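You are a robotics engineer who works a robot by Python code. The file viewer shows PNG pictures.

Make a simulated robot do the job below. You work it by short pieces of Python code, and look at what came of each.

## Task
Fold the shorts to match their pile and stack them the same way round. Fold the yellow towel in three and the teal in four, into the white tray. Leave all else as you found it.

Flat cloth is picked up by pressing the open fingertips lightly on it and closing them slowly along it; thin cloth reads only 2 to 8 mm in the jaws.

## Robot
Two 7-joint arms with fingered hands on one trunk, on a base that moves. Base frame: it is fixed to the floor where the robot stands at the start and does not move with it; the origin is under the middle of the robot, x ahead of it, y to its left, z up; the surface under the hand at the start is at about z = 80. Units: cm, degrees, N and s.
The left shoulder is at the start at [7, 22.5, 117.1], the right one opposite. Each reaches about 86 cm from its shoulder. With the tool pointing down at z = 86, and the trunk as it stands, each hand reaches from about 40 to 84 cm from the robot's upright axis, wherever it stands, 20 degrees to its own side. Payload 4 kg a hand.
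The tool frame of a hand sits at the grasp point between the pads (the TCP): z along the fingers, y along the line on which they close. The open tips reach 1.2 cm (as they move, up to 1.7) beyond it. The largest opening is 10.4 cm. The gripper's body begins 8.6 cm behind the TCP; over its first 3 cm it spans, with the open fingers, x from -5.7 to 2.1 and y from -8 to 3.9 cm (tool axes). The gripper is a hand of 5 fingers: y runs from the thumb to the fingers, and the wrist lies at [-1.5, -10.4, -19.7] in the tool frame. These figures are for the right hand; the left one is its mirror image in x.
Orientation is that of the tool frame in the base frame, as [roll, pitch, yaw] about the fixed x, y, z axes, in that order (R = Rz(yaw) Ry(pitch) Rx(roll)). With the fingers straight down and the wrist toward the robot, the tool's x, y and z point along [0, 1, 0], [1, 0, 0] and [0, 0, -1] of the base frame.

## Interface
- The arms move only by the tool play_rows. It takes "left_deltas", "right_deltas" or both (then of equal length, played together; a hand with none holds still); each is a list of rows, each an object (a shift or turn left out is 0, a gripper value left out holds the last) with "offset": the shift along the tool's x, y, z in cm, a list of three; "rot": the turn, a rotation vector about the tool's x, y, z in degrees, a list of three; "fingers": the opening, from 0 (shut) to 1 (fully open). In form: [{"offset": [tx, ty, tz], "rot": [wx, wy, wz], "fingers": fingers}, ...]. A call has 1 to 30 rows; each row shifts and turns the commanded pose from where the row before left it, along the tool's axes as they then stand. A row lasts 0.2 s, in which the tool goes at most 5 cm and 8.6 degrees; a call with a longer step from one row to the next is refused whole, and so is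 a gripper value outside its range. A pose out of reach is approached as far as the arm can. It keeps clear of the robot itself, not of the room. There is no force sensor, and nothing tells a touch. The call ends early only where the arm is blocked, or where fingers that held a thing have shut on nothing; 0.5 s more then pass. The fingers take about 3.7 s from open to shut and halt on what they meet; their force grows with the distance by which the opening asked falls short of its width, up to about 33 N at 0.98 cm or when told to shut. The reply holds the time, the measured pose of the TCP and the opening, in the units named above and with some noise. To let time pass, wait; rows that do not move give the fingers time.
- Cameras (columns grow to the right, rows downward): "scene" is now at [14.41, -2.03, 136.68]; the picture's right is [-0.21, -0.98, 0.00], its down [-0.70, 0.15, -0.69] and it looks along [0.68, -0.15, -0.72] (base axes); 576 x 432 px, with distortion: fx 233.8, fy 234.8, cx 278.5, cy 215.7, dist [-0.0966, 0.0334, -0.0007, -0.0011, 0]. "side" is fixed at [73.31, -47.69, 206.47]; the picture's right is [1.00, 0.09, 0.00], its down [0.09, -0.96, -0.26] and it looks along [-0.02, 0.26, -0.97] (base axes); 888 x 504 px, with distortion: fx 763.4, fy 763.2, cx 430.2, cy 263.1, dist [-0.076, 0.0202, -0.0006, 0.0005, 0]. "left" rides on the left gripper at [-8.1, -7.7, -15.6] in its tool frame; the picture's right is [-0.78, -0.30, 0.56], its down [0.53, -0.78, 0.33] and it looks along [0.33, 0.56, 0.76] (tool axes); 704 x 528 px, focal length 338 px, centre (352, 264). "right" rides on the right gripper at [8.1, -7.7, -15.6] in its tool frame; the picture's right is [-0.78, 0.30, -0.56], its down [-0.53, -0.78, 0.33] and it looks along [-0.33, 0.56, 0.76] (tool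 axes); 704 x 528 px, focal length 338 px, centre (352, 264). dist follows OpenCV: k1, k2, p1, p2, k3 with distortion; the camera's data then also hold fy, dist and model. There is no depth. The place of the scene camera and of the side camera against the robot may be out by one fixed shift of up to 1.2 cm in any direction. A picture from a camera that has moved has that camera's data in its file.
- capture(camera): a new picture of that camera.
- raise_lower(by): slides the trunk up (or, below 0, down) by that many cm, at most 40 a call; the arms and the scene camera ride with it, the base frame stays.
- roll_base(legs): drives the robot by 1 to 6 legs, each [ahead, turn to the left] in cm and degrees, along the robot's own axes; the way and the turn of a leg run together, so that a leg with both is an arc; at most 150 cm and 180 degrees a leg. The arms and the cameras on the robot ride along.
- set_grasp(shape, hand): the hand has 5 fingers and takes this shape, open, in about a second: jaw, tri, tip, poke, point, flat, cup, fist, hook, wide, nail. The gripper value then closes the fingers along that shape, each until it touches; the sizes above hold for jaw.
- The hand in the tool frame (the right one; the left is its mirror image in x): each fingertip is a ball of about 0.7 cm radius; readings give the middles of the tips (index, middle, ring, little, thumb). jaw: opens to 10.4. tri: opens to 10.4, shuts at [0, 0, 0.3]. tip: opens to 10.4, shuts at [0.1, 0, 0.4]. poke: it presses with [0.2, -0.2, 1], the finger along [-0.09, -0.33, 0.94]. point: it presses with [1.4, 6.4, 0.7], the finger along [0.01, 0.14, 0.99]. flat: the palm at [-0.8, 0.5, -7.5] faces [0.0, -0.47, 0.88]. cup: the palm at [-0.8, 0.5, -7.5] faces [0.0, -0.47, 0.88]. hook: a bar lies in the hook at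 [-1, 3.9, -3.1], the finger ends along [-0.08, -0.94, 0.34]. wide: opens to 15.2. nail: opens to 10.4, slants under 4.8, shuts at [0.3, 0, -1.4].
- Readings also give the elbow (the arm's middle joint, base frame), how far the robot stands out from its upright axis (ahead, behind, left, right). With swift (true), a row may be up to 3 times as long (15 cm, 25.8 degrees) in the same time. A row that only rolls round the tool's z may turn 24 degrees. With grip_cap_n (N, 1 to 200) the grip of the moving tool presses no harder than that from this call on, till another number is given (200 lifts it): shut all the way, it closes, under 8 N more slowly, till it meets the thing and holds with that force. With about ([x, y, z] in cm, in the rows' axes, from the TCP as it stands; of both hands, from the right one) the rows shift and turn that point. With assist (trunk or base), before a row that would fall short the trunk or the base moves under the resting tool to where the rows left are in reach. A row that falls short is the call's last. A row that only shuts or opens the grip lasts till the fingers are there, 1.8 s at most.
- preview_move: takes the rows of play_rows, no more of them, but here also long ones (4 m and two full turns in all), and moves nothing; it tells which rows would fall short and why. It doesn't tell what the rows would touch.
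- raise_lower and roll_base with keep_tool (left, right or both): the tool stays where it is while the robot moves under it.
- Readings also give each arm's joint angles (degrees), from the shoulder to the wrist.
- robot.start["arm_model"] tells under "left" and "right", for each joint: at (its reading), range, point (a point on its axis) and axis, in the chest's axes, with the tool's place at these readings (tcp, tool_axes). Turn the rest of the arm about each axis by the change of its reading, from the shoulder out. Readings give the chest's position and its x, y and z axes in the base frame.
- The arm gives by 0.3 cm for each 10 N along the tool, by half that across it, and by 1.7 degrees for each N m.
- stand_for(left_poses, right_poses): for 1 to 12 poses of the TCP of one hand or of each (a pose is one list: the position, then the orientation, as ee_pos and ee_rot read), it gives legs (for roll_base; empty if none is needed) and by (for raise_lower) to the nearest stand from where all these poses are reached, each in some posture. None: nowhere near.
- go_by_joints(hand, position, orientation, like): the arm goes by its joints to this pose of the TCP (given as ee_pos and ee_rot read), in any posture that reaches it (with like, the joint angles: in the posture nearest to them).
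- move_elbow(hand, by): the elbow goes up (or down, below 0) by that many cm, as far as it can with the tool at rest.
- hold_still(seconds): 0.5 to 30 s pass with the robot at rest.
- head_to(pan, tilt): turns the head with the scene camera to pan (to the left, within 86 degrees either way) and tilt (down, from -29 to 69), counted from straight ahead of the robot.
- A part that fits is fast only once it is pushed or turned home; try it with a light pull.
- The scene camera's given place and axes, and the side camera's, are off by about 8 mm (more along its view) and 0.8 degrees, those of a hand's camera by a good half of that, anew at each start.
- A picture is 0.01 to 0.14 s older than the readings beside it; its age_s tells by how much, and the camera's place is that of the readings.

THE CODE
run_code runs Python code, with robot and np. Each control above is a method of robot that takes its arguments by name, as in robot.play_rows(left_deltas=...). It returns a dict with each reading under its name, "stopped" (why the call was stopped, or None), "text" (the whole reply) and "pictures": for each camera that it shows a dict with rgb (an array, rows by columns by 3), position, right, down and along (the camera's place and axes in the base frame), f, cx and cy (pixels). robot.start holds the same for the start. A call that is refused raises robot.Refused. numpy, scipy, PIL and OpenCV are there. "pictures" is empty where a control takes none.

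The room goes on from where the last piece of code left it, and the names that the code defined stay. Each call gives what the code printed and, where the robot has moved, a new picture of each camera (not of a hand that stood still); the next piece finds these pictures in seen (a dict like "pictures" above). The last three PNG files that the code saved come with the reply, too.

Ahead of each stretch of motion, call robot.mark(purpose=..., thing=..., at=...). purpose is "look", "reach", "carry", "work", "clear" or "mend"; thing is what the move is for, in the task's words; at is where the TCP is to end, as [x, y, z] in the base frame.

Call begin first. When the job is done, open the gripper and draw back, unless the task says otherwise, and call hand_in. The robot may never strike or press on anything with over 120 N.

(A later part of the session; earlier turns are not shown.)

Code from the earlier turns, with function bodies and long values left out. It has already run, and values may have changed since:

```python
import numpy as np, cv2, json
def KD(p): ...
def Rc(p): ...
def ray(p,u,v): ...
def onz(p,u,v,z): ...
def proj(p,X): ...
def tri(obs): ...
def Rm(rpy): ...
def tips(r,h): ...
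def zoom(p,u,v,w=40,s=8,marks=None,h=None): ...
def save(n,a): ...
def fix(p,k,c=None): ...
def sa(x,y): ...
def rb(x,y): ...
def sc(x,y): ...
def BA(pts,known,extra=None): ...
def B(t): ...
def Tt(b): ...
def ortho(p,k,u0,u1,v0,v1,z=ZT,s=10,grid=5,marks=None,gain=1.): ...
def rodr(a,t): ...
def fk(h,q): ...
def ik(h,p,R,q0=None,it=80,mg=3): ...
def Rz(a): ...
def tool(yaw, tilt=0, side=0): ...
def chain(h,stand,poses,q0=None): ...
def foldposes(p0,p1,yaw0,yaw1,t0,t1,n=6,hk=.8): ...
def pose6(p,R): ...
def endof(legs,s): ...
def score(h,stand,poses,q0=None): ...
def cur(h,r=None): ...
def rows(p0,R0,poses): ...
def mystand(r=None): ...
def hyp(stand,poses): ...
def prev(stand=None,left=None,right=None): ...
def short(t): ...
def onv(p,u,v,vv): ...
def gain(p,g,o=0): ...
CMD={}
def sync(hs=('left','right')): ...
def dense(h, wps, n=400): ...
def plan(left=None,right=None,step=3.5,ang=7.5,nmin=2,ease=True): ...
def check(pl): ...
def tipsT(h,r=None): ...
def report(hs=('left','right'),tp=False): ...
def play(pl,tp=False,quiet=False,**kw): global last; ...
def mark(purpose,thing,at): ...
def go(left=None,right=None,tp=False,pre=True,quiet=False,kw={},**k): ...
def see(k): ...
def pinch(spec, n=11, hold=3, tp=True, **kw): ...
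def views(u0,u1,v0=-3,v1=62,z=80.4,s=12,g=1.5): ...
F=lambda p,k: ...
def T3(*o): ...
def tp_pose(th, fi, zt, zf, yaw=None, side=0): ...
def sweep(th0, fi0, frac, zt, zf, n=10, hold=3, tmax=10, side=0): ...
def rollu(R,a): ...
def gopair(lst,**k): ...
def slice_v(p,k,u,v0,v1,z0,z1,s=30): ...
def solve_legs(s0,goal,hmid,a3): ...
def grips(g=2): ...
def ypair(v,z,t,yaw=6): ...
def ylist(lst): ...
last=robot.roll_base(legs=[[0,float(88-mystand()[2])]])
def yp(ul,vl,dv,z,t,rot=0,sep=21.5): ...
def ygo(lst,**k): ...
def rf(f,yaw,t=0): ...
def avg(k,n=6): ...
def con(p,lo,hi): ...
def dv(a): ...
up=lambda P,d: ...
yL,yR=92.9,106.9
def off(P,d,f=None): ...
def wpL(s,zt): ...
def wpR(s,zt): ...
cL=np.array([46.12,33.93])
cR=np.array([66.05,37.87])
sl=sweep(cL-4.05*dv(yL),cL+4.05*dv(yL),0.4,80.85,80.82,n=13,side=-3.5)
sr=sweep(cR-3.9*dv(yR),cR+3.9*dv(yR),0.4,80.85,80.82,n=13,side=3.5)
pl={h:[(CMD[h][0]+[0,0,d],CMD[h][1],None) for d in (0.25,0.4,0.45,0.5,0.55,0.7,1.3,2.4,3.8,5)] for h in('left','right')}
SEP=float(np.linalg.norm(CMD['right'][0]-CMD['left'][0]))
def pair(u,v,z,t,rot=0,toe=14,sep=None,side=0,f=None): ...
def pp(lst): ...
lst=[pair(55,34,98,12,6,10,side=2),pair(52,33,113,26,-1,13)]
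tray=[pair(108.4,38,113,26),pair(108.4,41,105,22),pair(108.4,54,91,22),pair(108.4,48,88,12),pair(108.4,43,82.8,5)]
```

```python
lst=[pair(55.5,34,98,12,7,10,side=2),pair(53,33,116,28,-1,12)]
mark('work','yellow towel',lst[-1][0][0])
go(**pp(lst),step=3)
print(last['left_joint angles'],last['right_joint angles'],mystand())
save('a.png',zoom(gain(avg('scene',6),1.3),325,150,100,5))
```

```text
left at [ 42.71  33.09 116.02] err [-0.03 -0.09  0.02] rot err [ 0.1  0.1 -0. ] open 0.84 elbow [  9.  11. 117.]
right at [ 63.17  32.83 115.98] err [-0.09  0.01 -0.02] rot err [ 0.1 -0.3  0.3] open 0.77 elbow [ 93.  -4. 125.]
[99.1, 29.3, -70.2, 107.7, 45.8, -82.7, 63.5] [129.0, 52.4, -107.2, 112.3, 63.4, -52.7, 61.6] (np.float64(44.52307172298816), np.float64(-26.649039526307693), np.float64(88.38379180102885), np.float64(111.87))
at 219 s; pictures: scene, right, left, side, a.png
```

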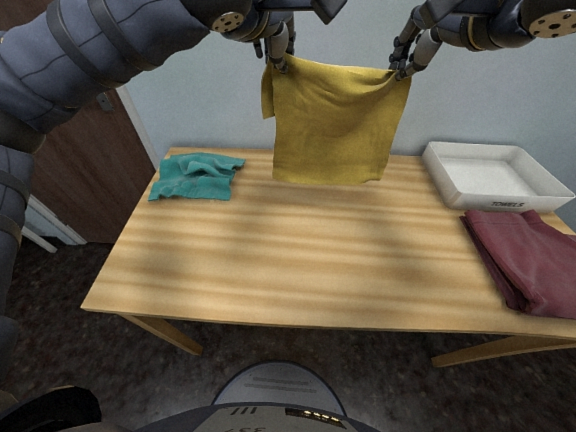

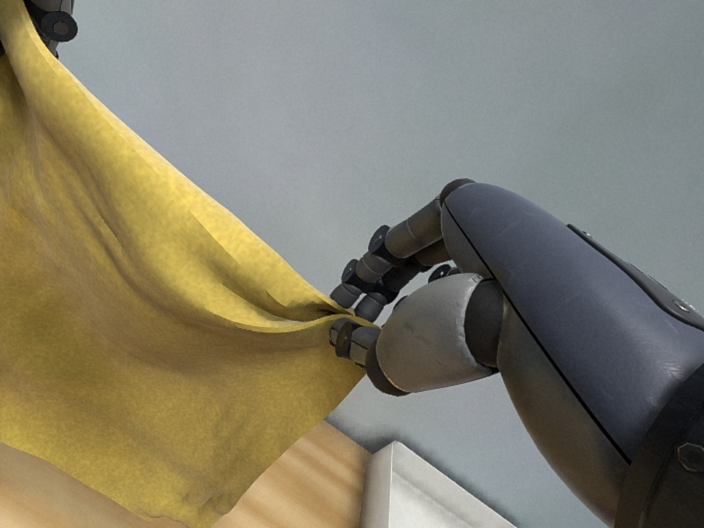

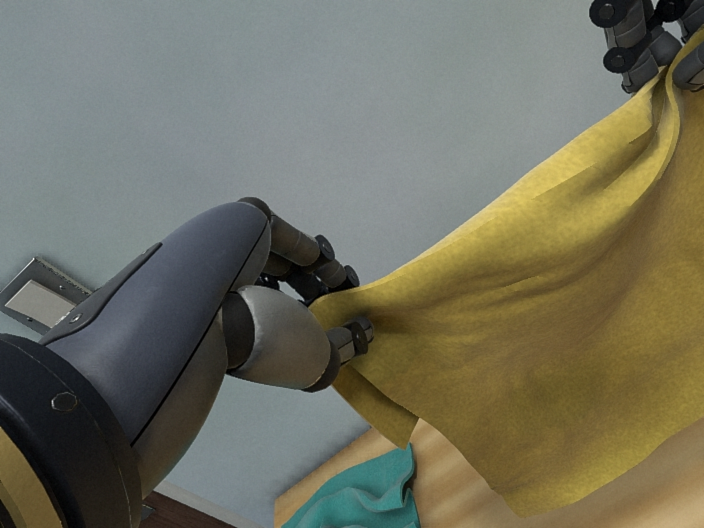

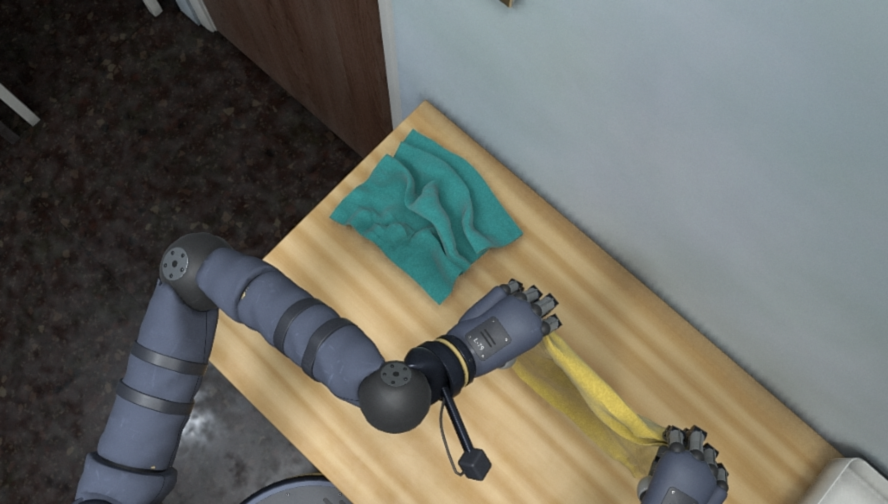

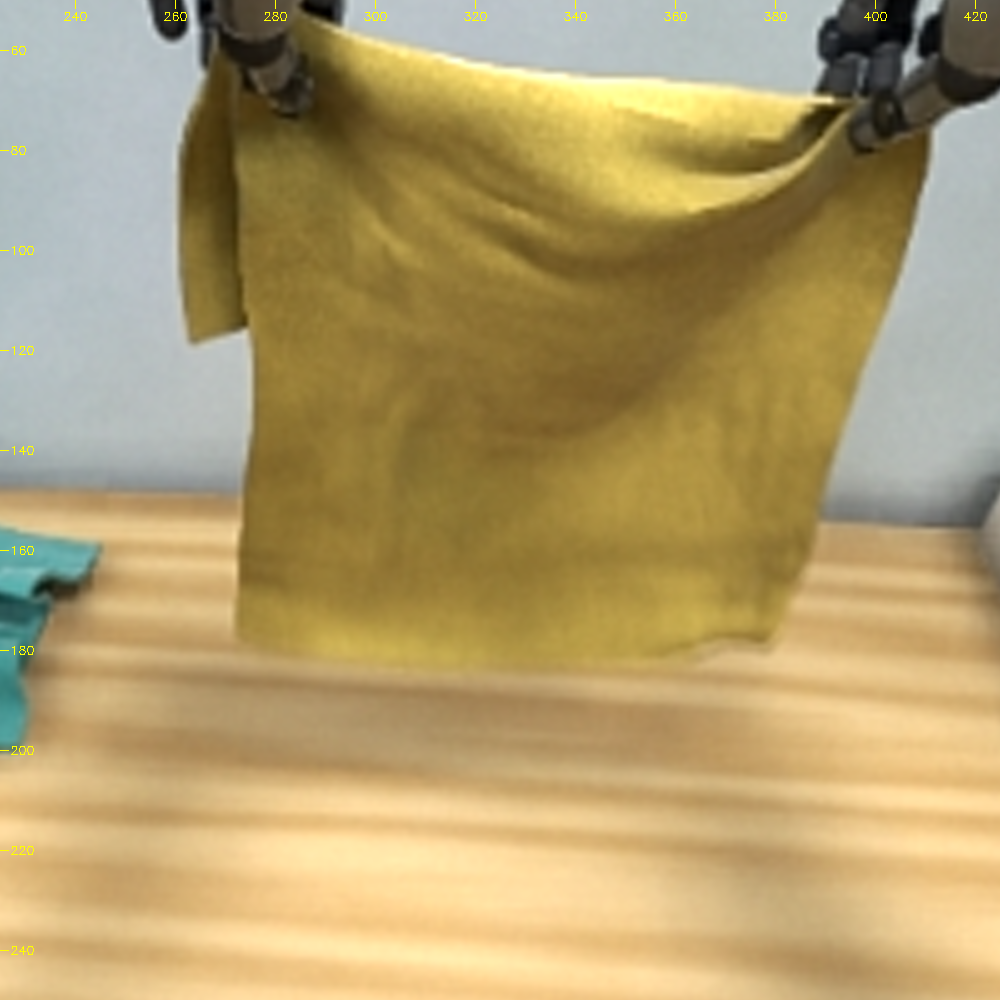

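```python
SC=avg('scene',4);L=avg('left',2);Rr=avg('right',2);S=avg('side',2)
print(T3((SC,'scene',272,178),(L,'left',513,517)))
print(T3((SC,'scene',263,118.5),(L,'left',404,449)))
def onv(p,k,x,y,v):
    a=onz(fix(p,k),x,y,80);b=onz(fix(p,k),x,y,100)
    a=np.array(a);b=np.array(b);return a+(b-a)*(v-a[1])/(b[1]-a[1])
save('a.png',np.hstack([zoom(gain(L,1.4),470,440,88,5),zoom(gain(Rr,1.4),230,440,88,5)]))
save('b.png',ortho(S,'side',32,74,20,46,92,24,gain=1.3))
```

```text
(array([40.28, 33.12, 89.63]), [0.29, 0.29])
(array([ 39.13,  32.34, 106.29]), [0.03, 0.03])
at 219 s; pictures: a.png, b.png
```

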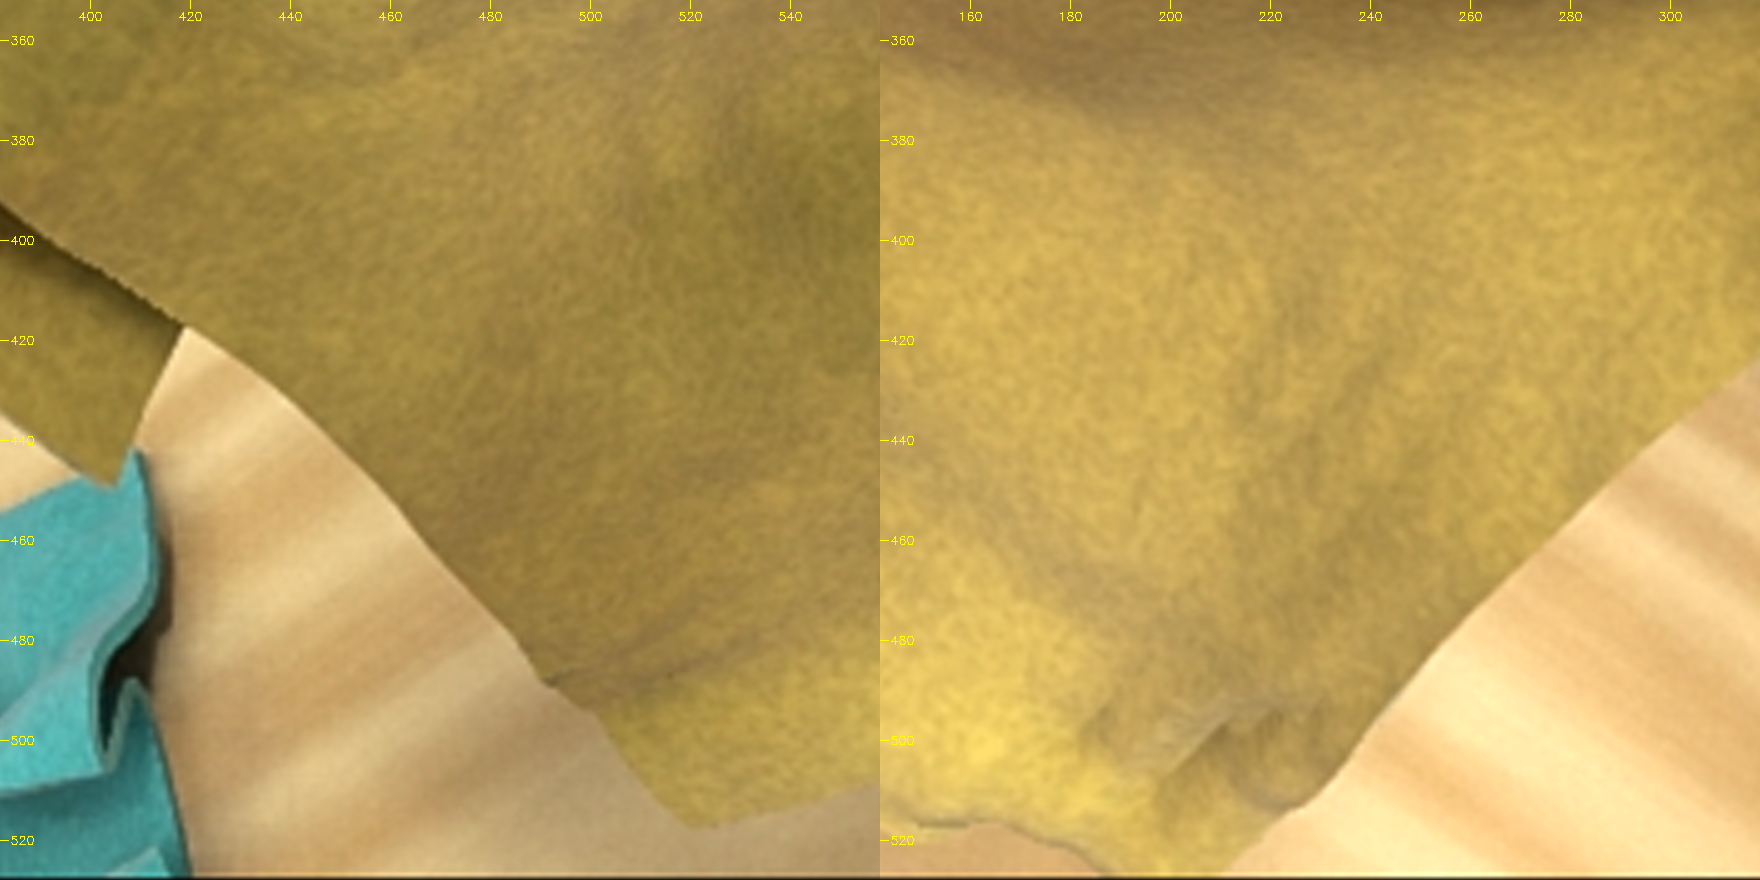

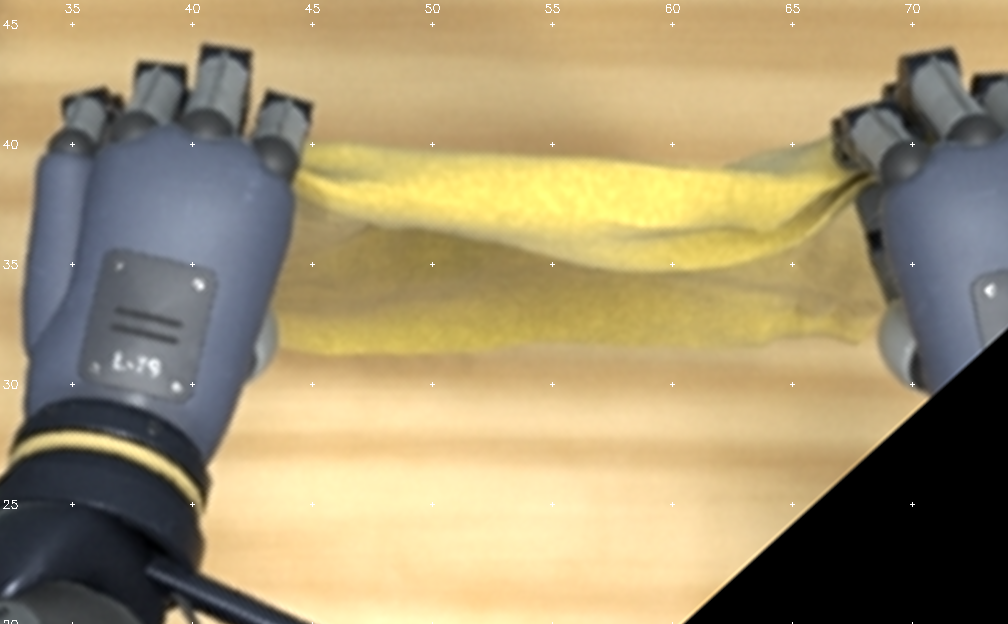

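```python
s0=mystand()[:3]
legs=solve_legs(s0,(93,-25,76),8,5);print(legs,[endof(legs[:i+1],s0).round(1) for i in range(3)])
mark('carry','yellow towel',[104,38,116])
last=robot.roll_base(legs=legs[:1]);sync();print(last['stopped'],mystand());report()
```

```text
[[-13.050866569341, -80.38379180102885], [53.50015836242736, 0.0], [5.0, 68.0]] [array([ 36.5, -35.6,   8. ]), array([ 89.5, -28.2,   8. ]), array([ 93., -25.,  76.])]
None (np.float64(36.560425270852), np.float64(-35.63239978170675), np.float64(7.867527155845803), np.float64(111.87))
left at [ 95.19 -23.99 115.96] err [0. 0. 0.] rot err [0. 0. 0.] open 0.84 elbow [ 67.   6. 117.]
right at [ 98.25 -44.19 116.04] err [0. 0. 0.] rot err [0. 0. 0.] open 0.72 elbow [ 67. -79. 125.]
at 223 s; pictures: scene, right, left, side
```

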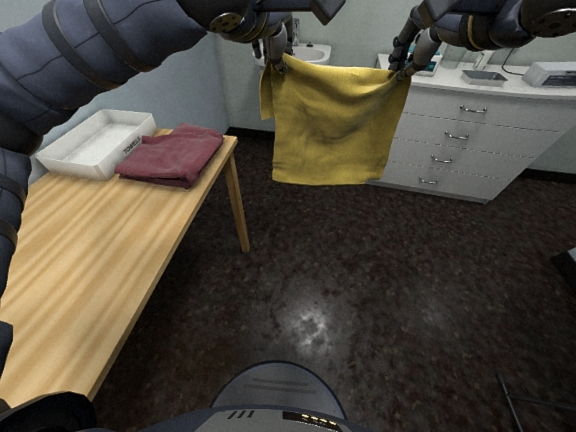

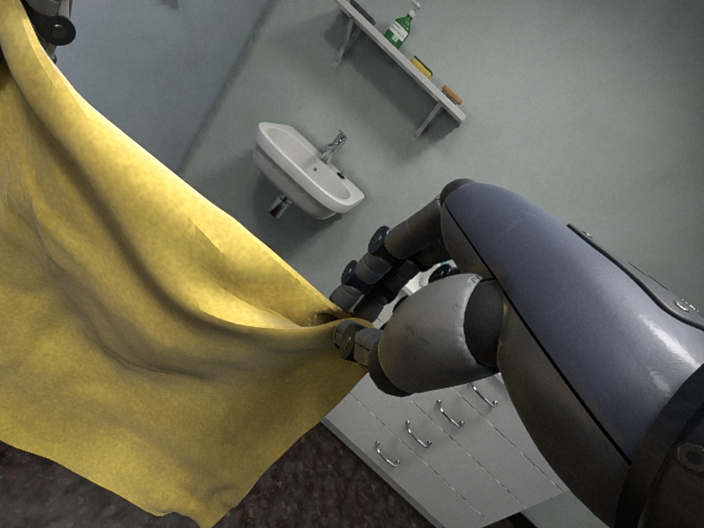

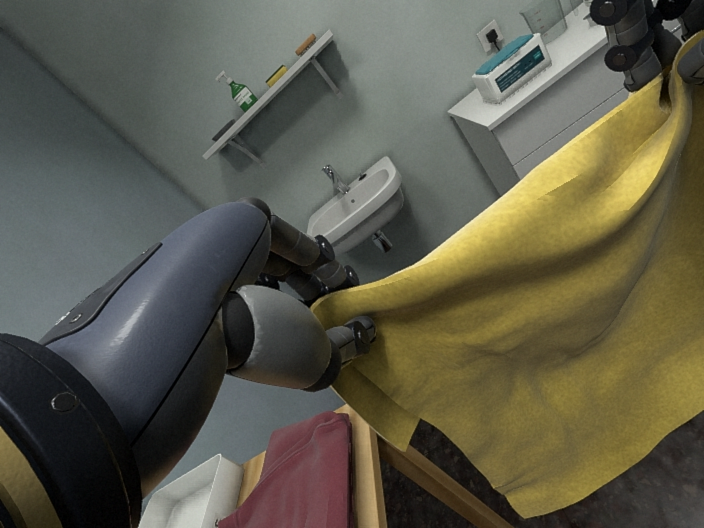

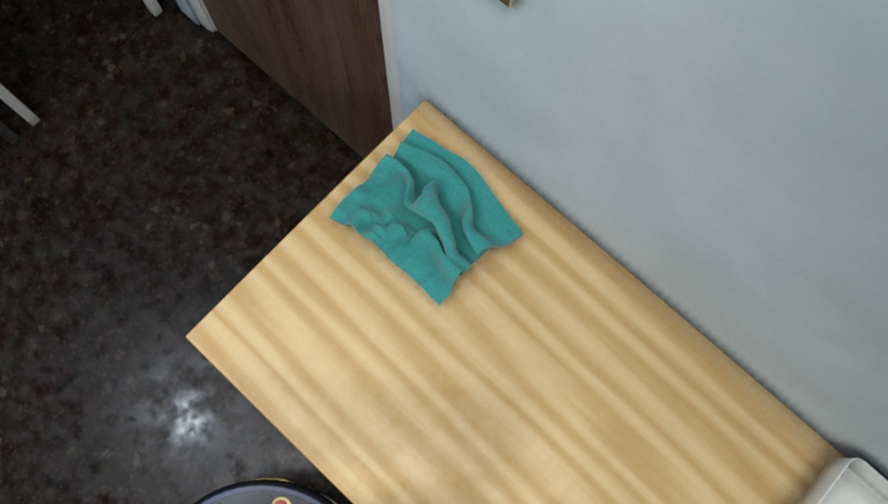

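```python
SC=see('scene')
for n,xy in [('cab',(372,184)),('cab2',(487,203)),('leg',(246,251)),('rack',(502,378)),('box',(553,260))]: print(n,Tt(onz(fix(SC,'scene'),*xy,0)).round(0))
print(last['stands out'])
cab=Tt(onz(fix(SC,'scene'),372,184,0))
if cab[0]>185:
    last=robot.roll_base(legs=legs[1:]);sync();print(last['stopped'],mystand());report()
```

```text
cab [204. -78.   0.]
cab2 [ 203. -171.    0.]
leg [121.   4.   0.]
rack [  79. -138.    0.]
box [ 157. -197.    0.]
[64.0, 27.0, 44.0, 55.0]
None (np.float64(92.76566597012335), np.float64(-25.328812157147397), np.float64(75.78661706381777), np.float64(111.87))
left at [104.04  33.39 115.95] err [0. 0. 0.] rot err [0. 0. 0.] open 0.82 elbow [ 66.  19. 117.]
right at [123.92  28.62 116.02] err [0. 0. 0.] rot err [0. 0. 0.] open 0.72 elbow [145. -14. 125.]
at 230 s; pictures: scene, right, left, side
```

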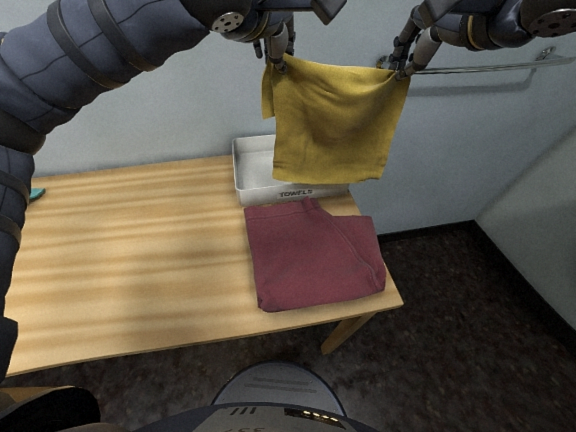

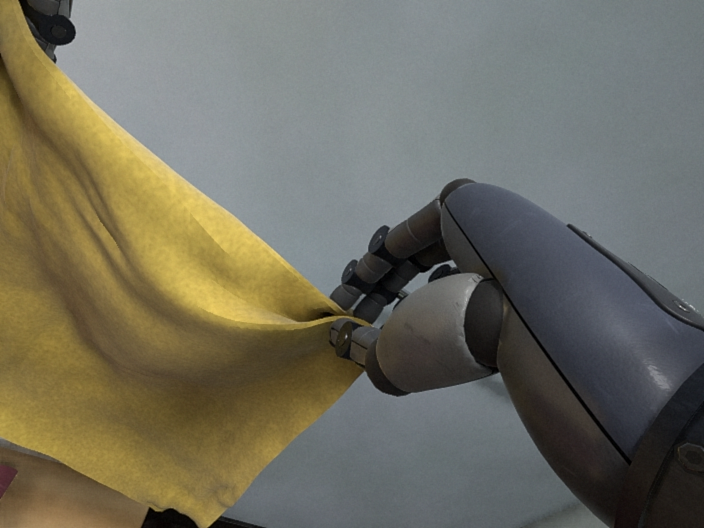

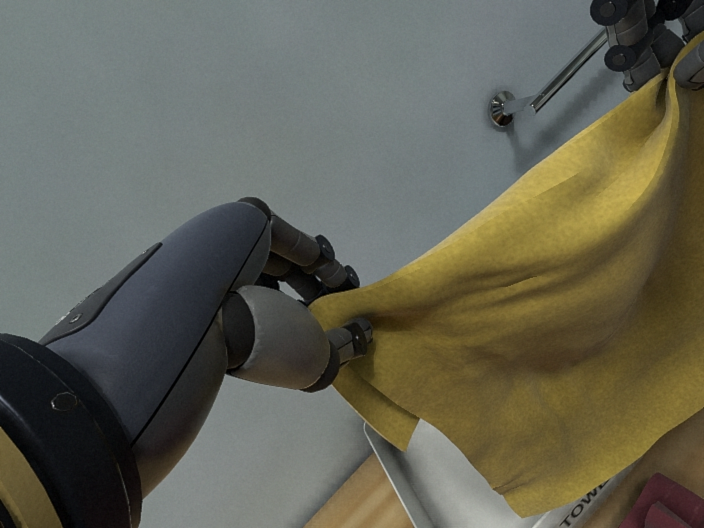

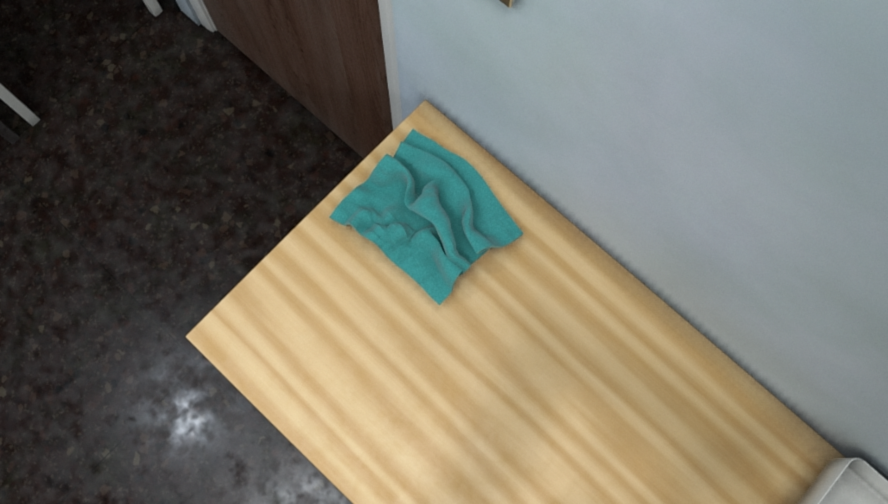

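```python
SC=avg('scene',6);L=avg('left',2);Rr=avg('right',2)
print('mount',T3((SC,'scene',381,62),(L,'left',502,108)))
def onv(p,k,x,y,v):
    o,d=ray(fix(p,k),x,y);a=Tt(o);b=Tt(o+d);return (a+(b-a)*(v-a[1])/(b[1]-a[1])).round(1)
print(onv(L,'left',502,108,60),onv(SC,'scene',381,62,60),onv(SC,'scene',548,52,60))
for v in (50,52,54): print(v,onv(L,'left',536,104,v),onv(L,'left',600,42,v),onv(SC,'scene',420,73,v),onv(SC,'scene',560,61,v))
save('a.png',np.hstack([ortho(SC,'scene',85,130,25,62,87.2,20,gain=1.3),ortho(L,'left',85,130,25,62,87.2,20,gain=1.3)]))
save('b.png',zoom(gain(SC,1.4),400,120,130,5,h=100))
```

```text
mount (array([137.24,  56.66, 108.69]), [0.01, 0.01])
[139.9  60.  107.2] [139.3  60.  107.6] [198.4  60.  108. ]
50 [135.9  50.  108.9] [147.1  50.  108.6] [146.1  50.  107.9] [190.8  50.  108.5]
52 [137.8  52.  107.9] [149.7  52.  107.6] [147.7  52.  107.1] [193.9  52.  107.8]
54 [139.6  54.  106.8] [152.2  54.  106.5] [149.3  54.  106.4] [197.   54.  107.1]
at 231 s; pictures: a.png, b.png
```

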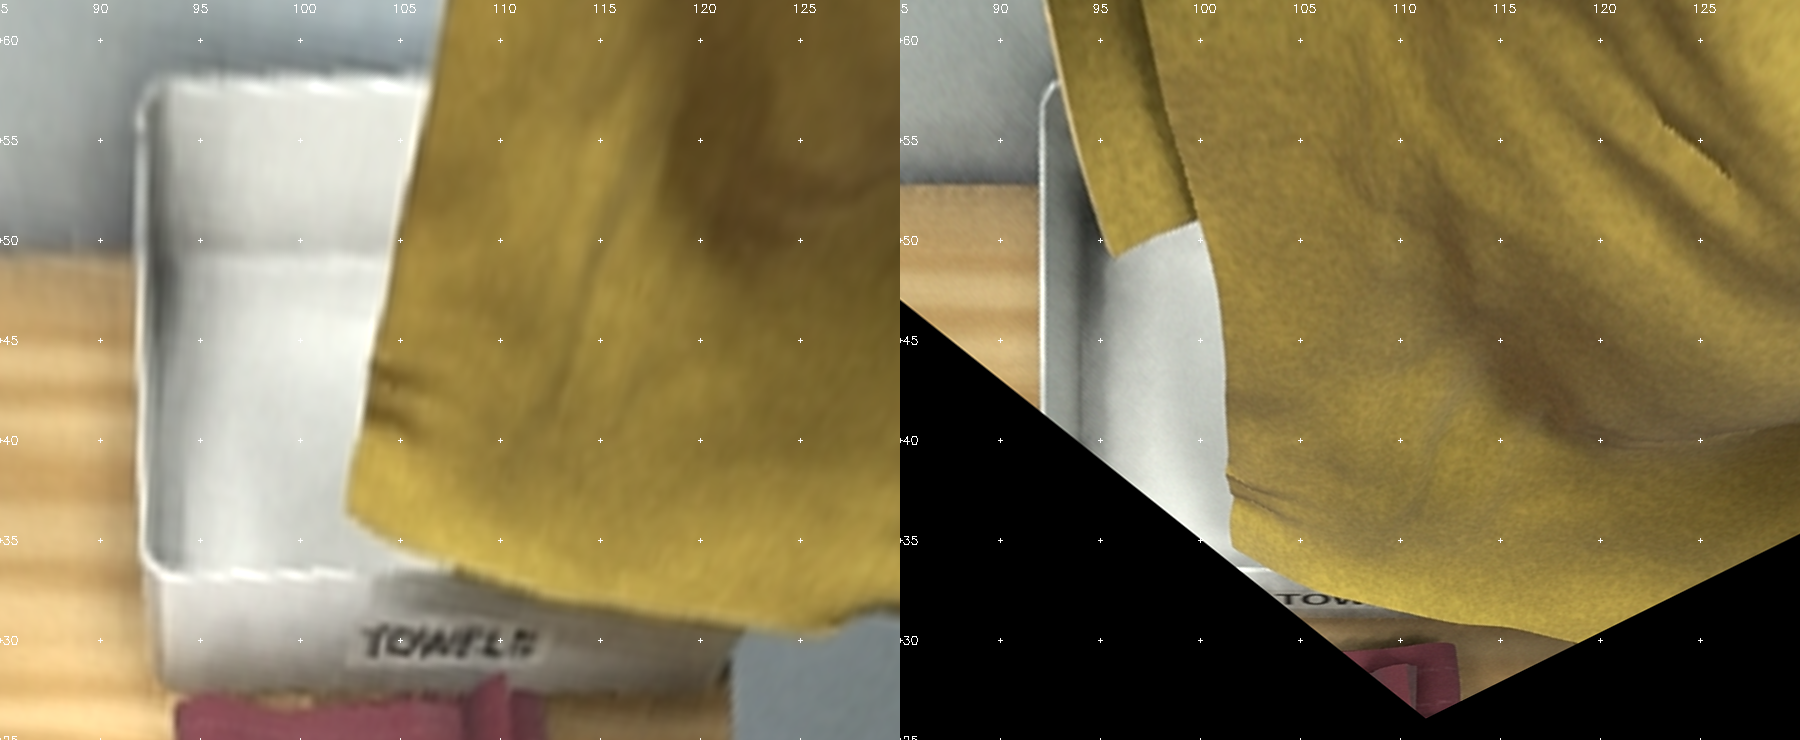

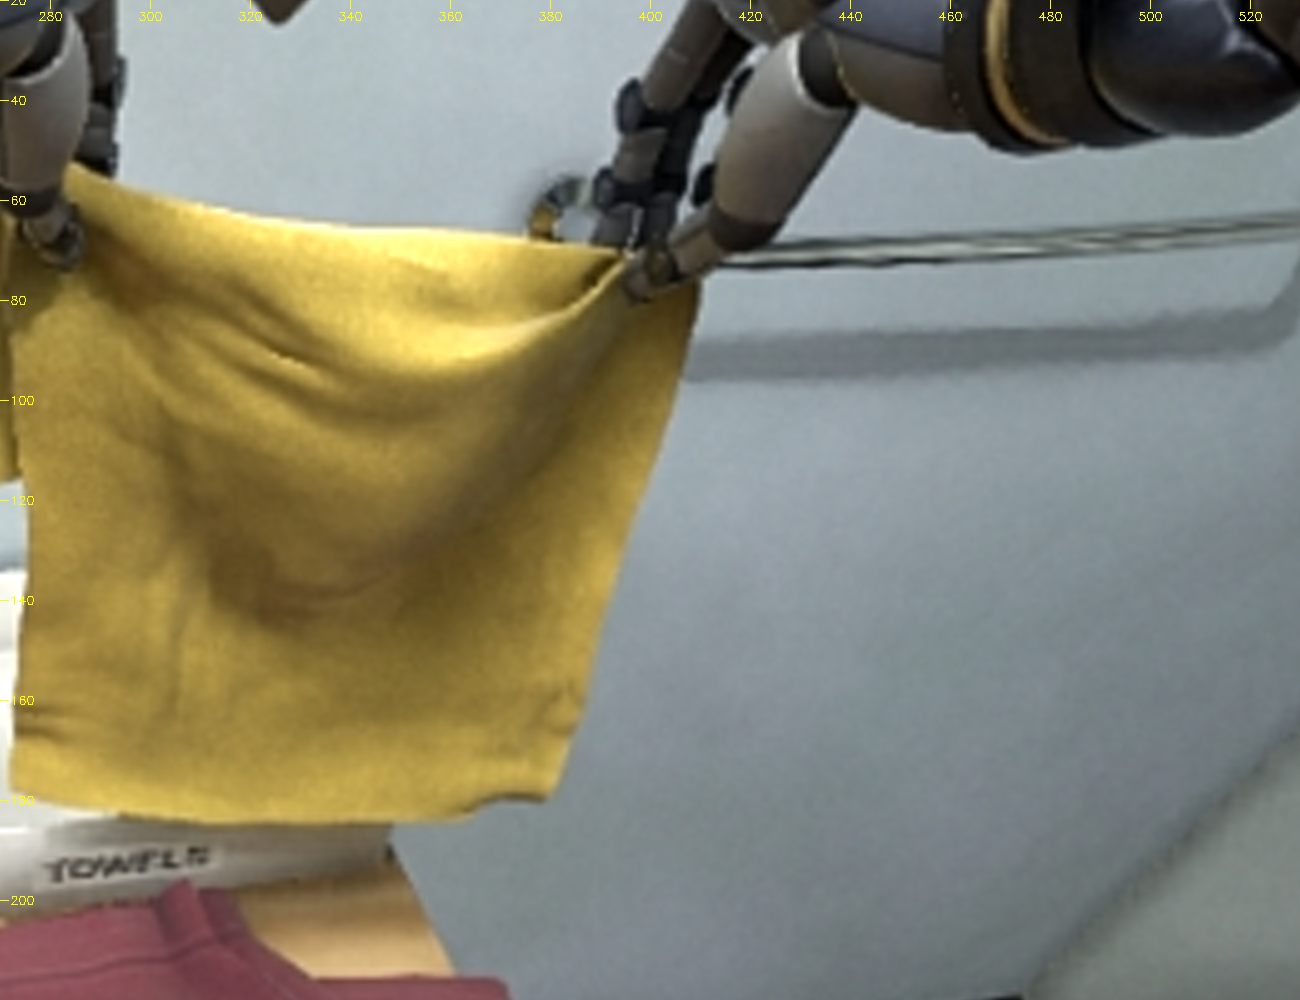

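```python
lst=[pair(108.0,37,116,27,0,13),pair(108.0,39.2,109.8,26,0,13),pair(108.0,41,106.6,26,0,13),pair(108.0,48,99.6,25,0,13),pair(108.0,54.6,92.9,24,0,13)]
mark('carry','yellow towel',lst[-1][0][0])
go(**pp(lst),step=2.0)
print(last['left_joint angles'],last['right_joint angles'],mystand())
SC=avg('scene',4);L=avg('left',2);Rr=avg('right',2)
save('a.png',np.hstack([ortho(L,'left',88,128,30,62,80.7,20,gain=1.3),ortho(Rr,'right',88,128,30,62,80.7,20,gain=1.3)]))
save('b.png',zoom(gain(SC,1.4),290,150,80,7,h=60))
```

```text
left at [97.75 54.6  92.95] err [0.02 0.   0.05] rot err [ 0.  -0.3  0.1] open 0.82 elbow [ 67.  19. 106.]
right at [118.23  54.62  92.89] err [-0.03  0.02 -0.01] rot err [-0.1 -0.   0.1] open 0.72 elbow [127.   7. 110.]
[78.9, 26.5, -79.8, 70.1, 28.4, -51.6, 62.0] [86.6, 8.2, -95.1, 32.4, 100.0, -23.5, -8.1] (np.float64(92.71336470973125), np.float64(-25.293251249377793), np.float64(75.76246846719876), np.float64(111.87))
at 237 s; pictures: scene, right, left, side, a.png, b.png
```

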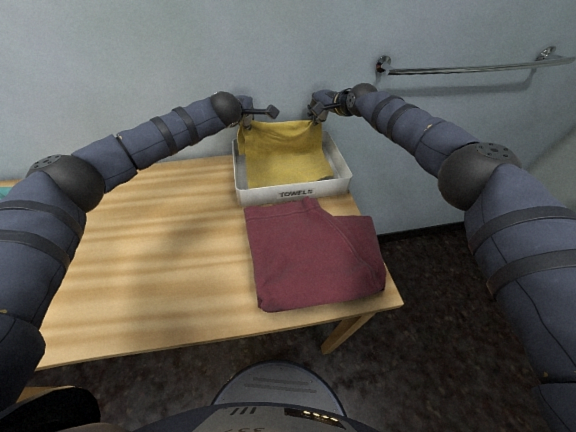

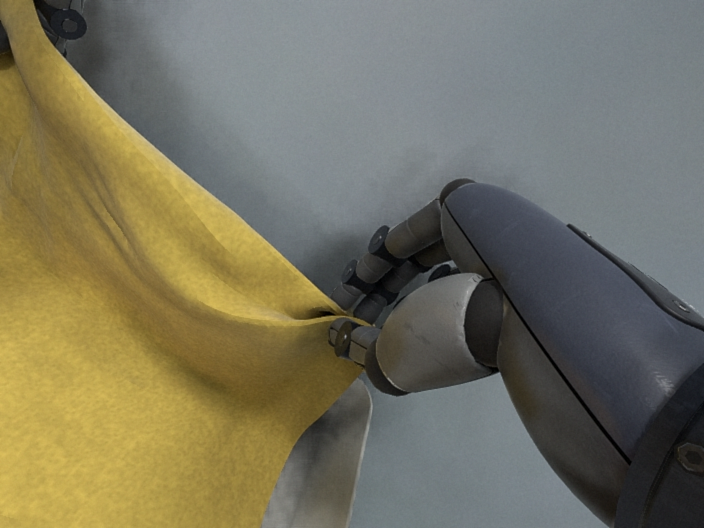

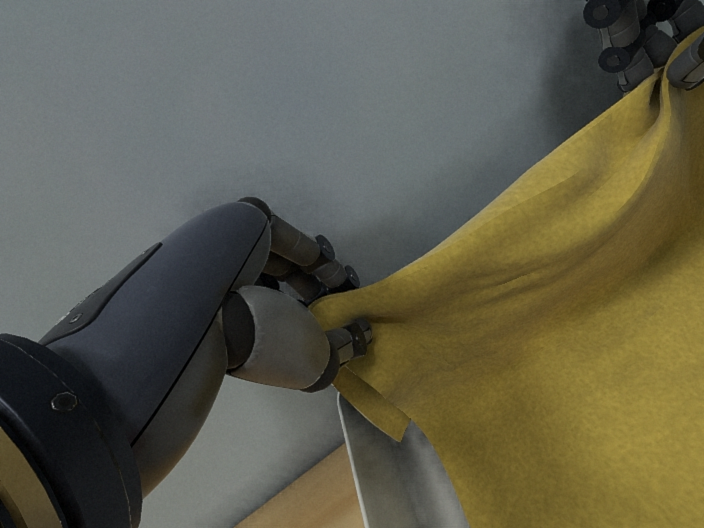

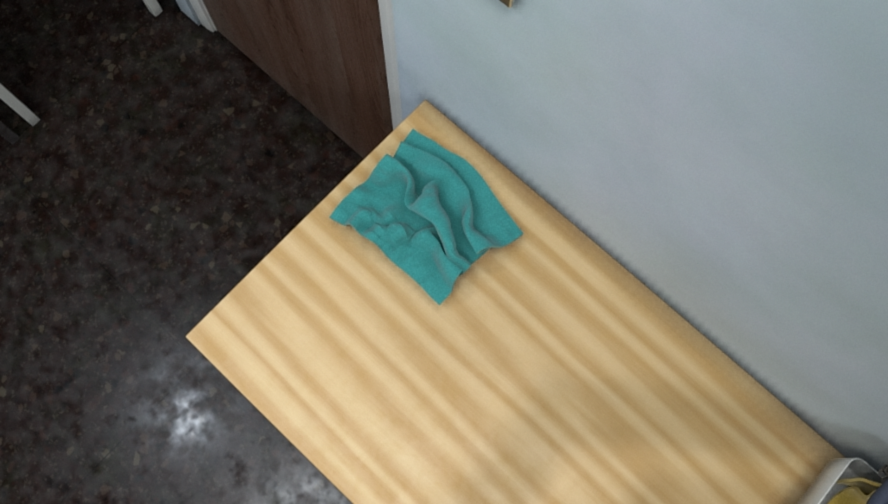

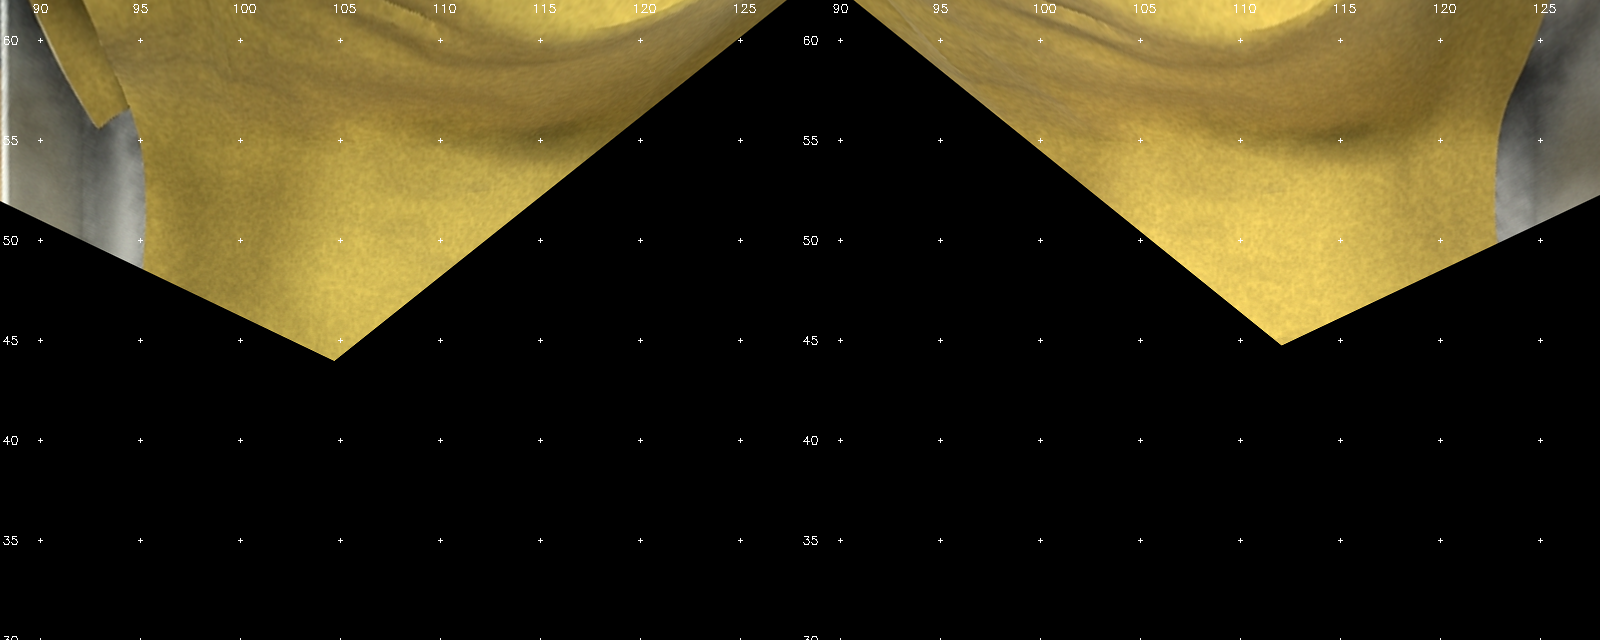

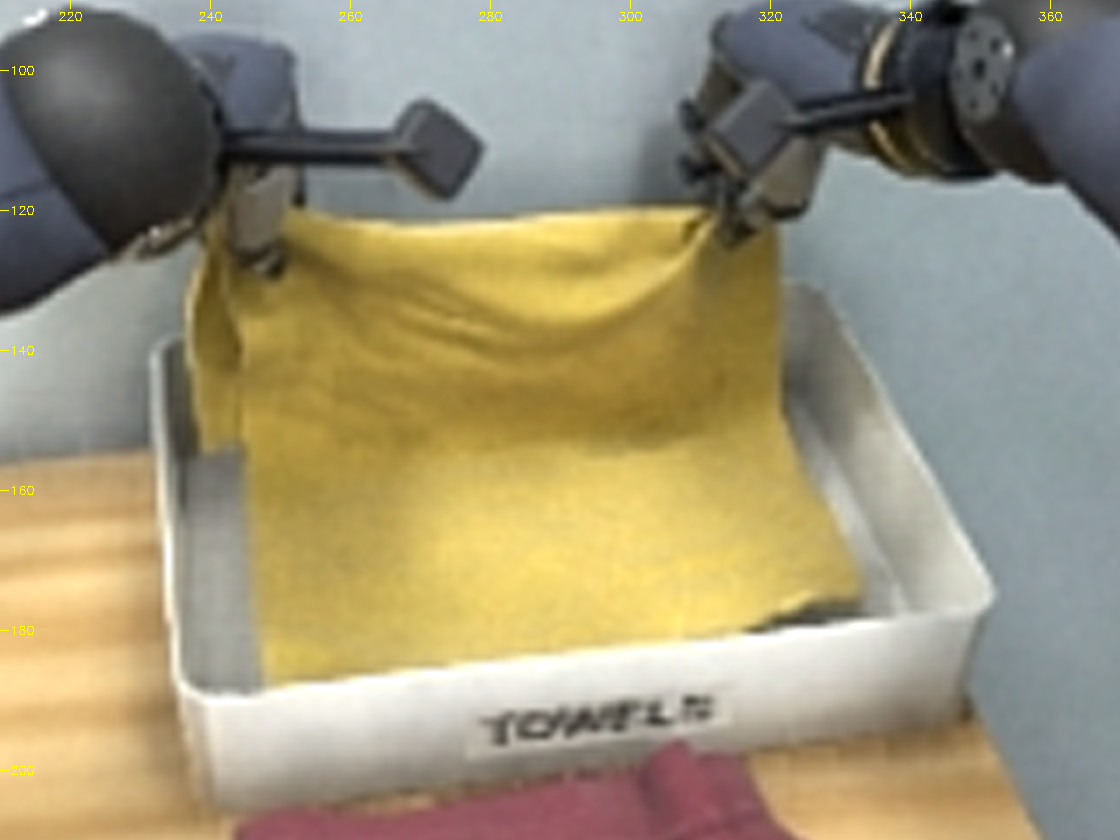

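```python
for n,xy,z in [('corner',(333,175),81),('edge',(317,180),81),('nr',(351.5,173),87.2),('fr',(327,131.5),87.2),('nl',(235,185),87.2),('fl',(231.5,142),87.2)]: print(n,Tt(onz(fix(SC,'scene'),*xy,z)).round(1))
for xy in [(372,410),(362,460),(350,525)]: print('R rim',Tt(onz(fix(Rr,'right'),*xy,87.2)).round(1))
for xy in [(339,410),(350,465),(363,525)]: print('L rim',Tt(onz(fix(L,'left'),*xy,87.2)).round(1))
lst=[pair(108.1,51.3,90.6,19,0,14,sep=20.4),pair(108.1,47.6,87.7,12,0,15,sep=20.2)]
mark('work','yellow towel',lst[-1][0][0])
go(**pp(lst),step=1.6)
SC=avg('scene',4);L=avg('left',2);Rr=avg('right',2)
save('a.png',np.hstack([ortho(L,'left',88,128,30,62,80.7,20,gain=1.3),ortho(Rr,'right',88,128,30,62,80.7,20,gain=1.3)]))
save('b.png',zoom(gain(SC,1.4),290,150,80,7,h=60))
```

```text
corner [122.6  41.6  81. ]
edge [116.9  40.2  81. ]
nr [124.8  35.   87.2]
fr [124.4  56.9  87.2]
nl [92.1 35.4 87.2]
fl [91.8 55.8 87.2]
R rim [124.7  56.4  87.2]
R rim [124.7  52.8  87.2]
R rim [124.7  49.4  87.2]
L rim [92.1 55.8 87.2]
L rim [92.1 51.8 87.2]
L rim [92.  48.6 87.2]
left at [97.9  47.52 87.7 ] err [-0.1  -0.08  0.  ] rot err [-0.2 -0.1  0.2] open 0.82 elbow [ 66.  19. 106.]
right at [118.16  47.67  87.71] err [-0.04  0.07  0.01] rot err [ 0.2 -0.  -0.1] open 0.62 elbow [132.   5. 112.]
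at 239 s; pictures: scene, right, left, side, a.png, b.png
```

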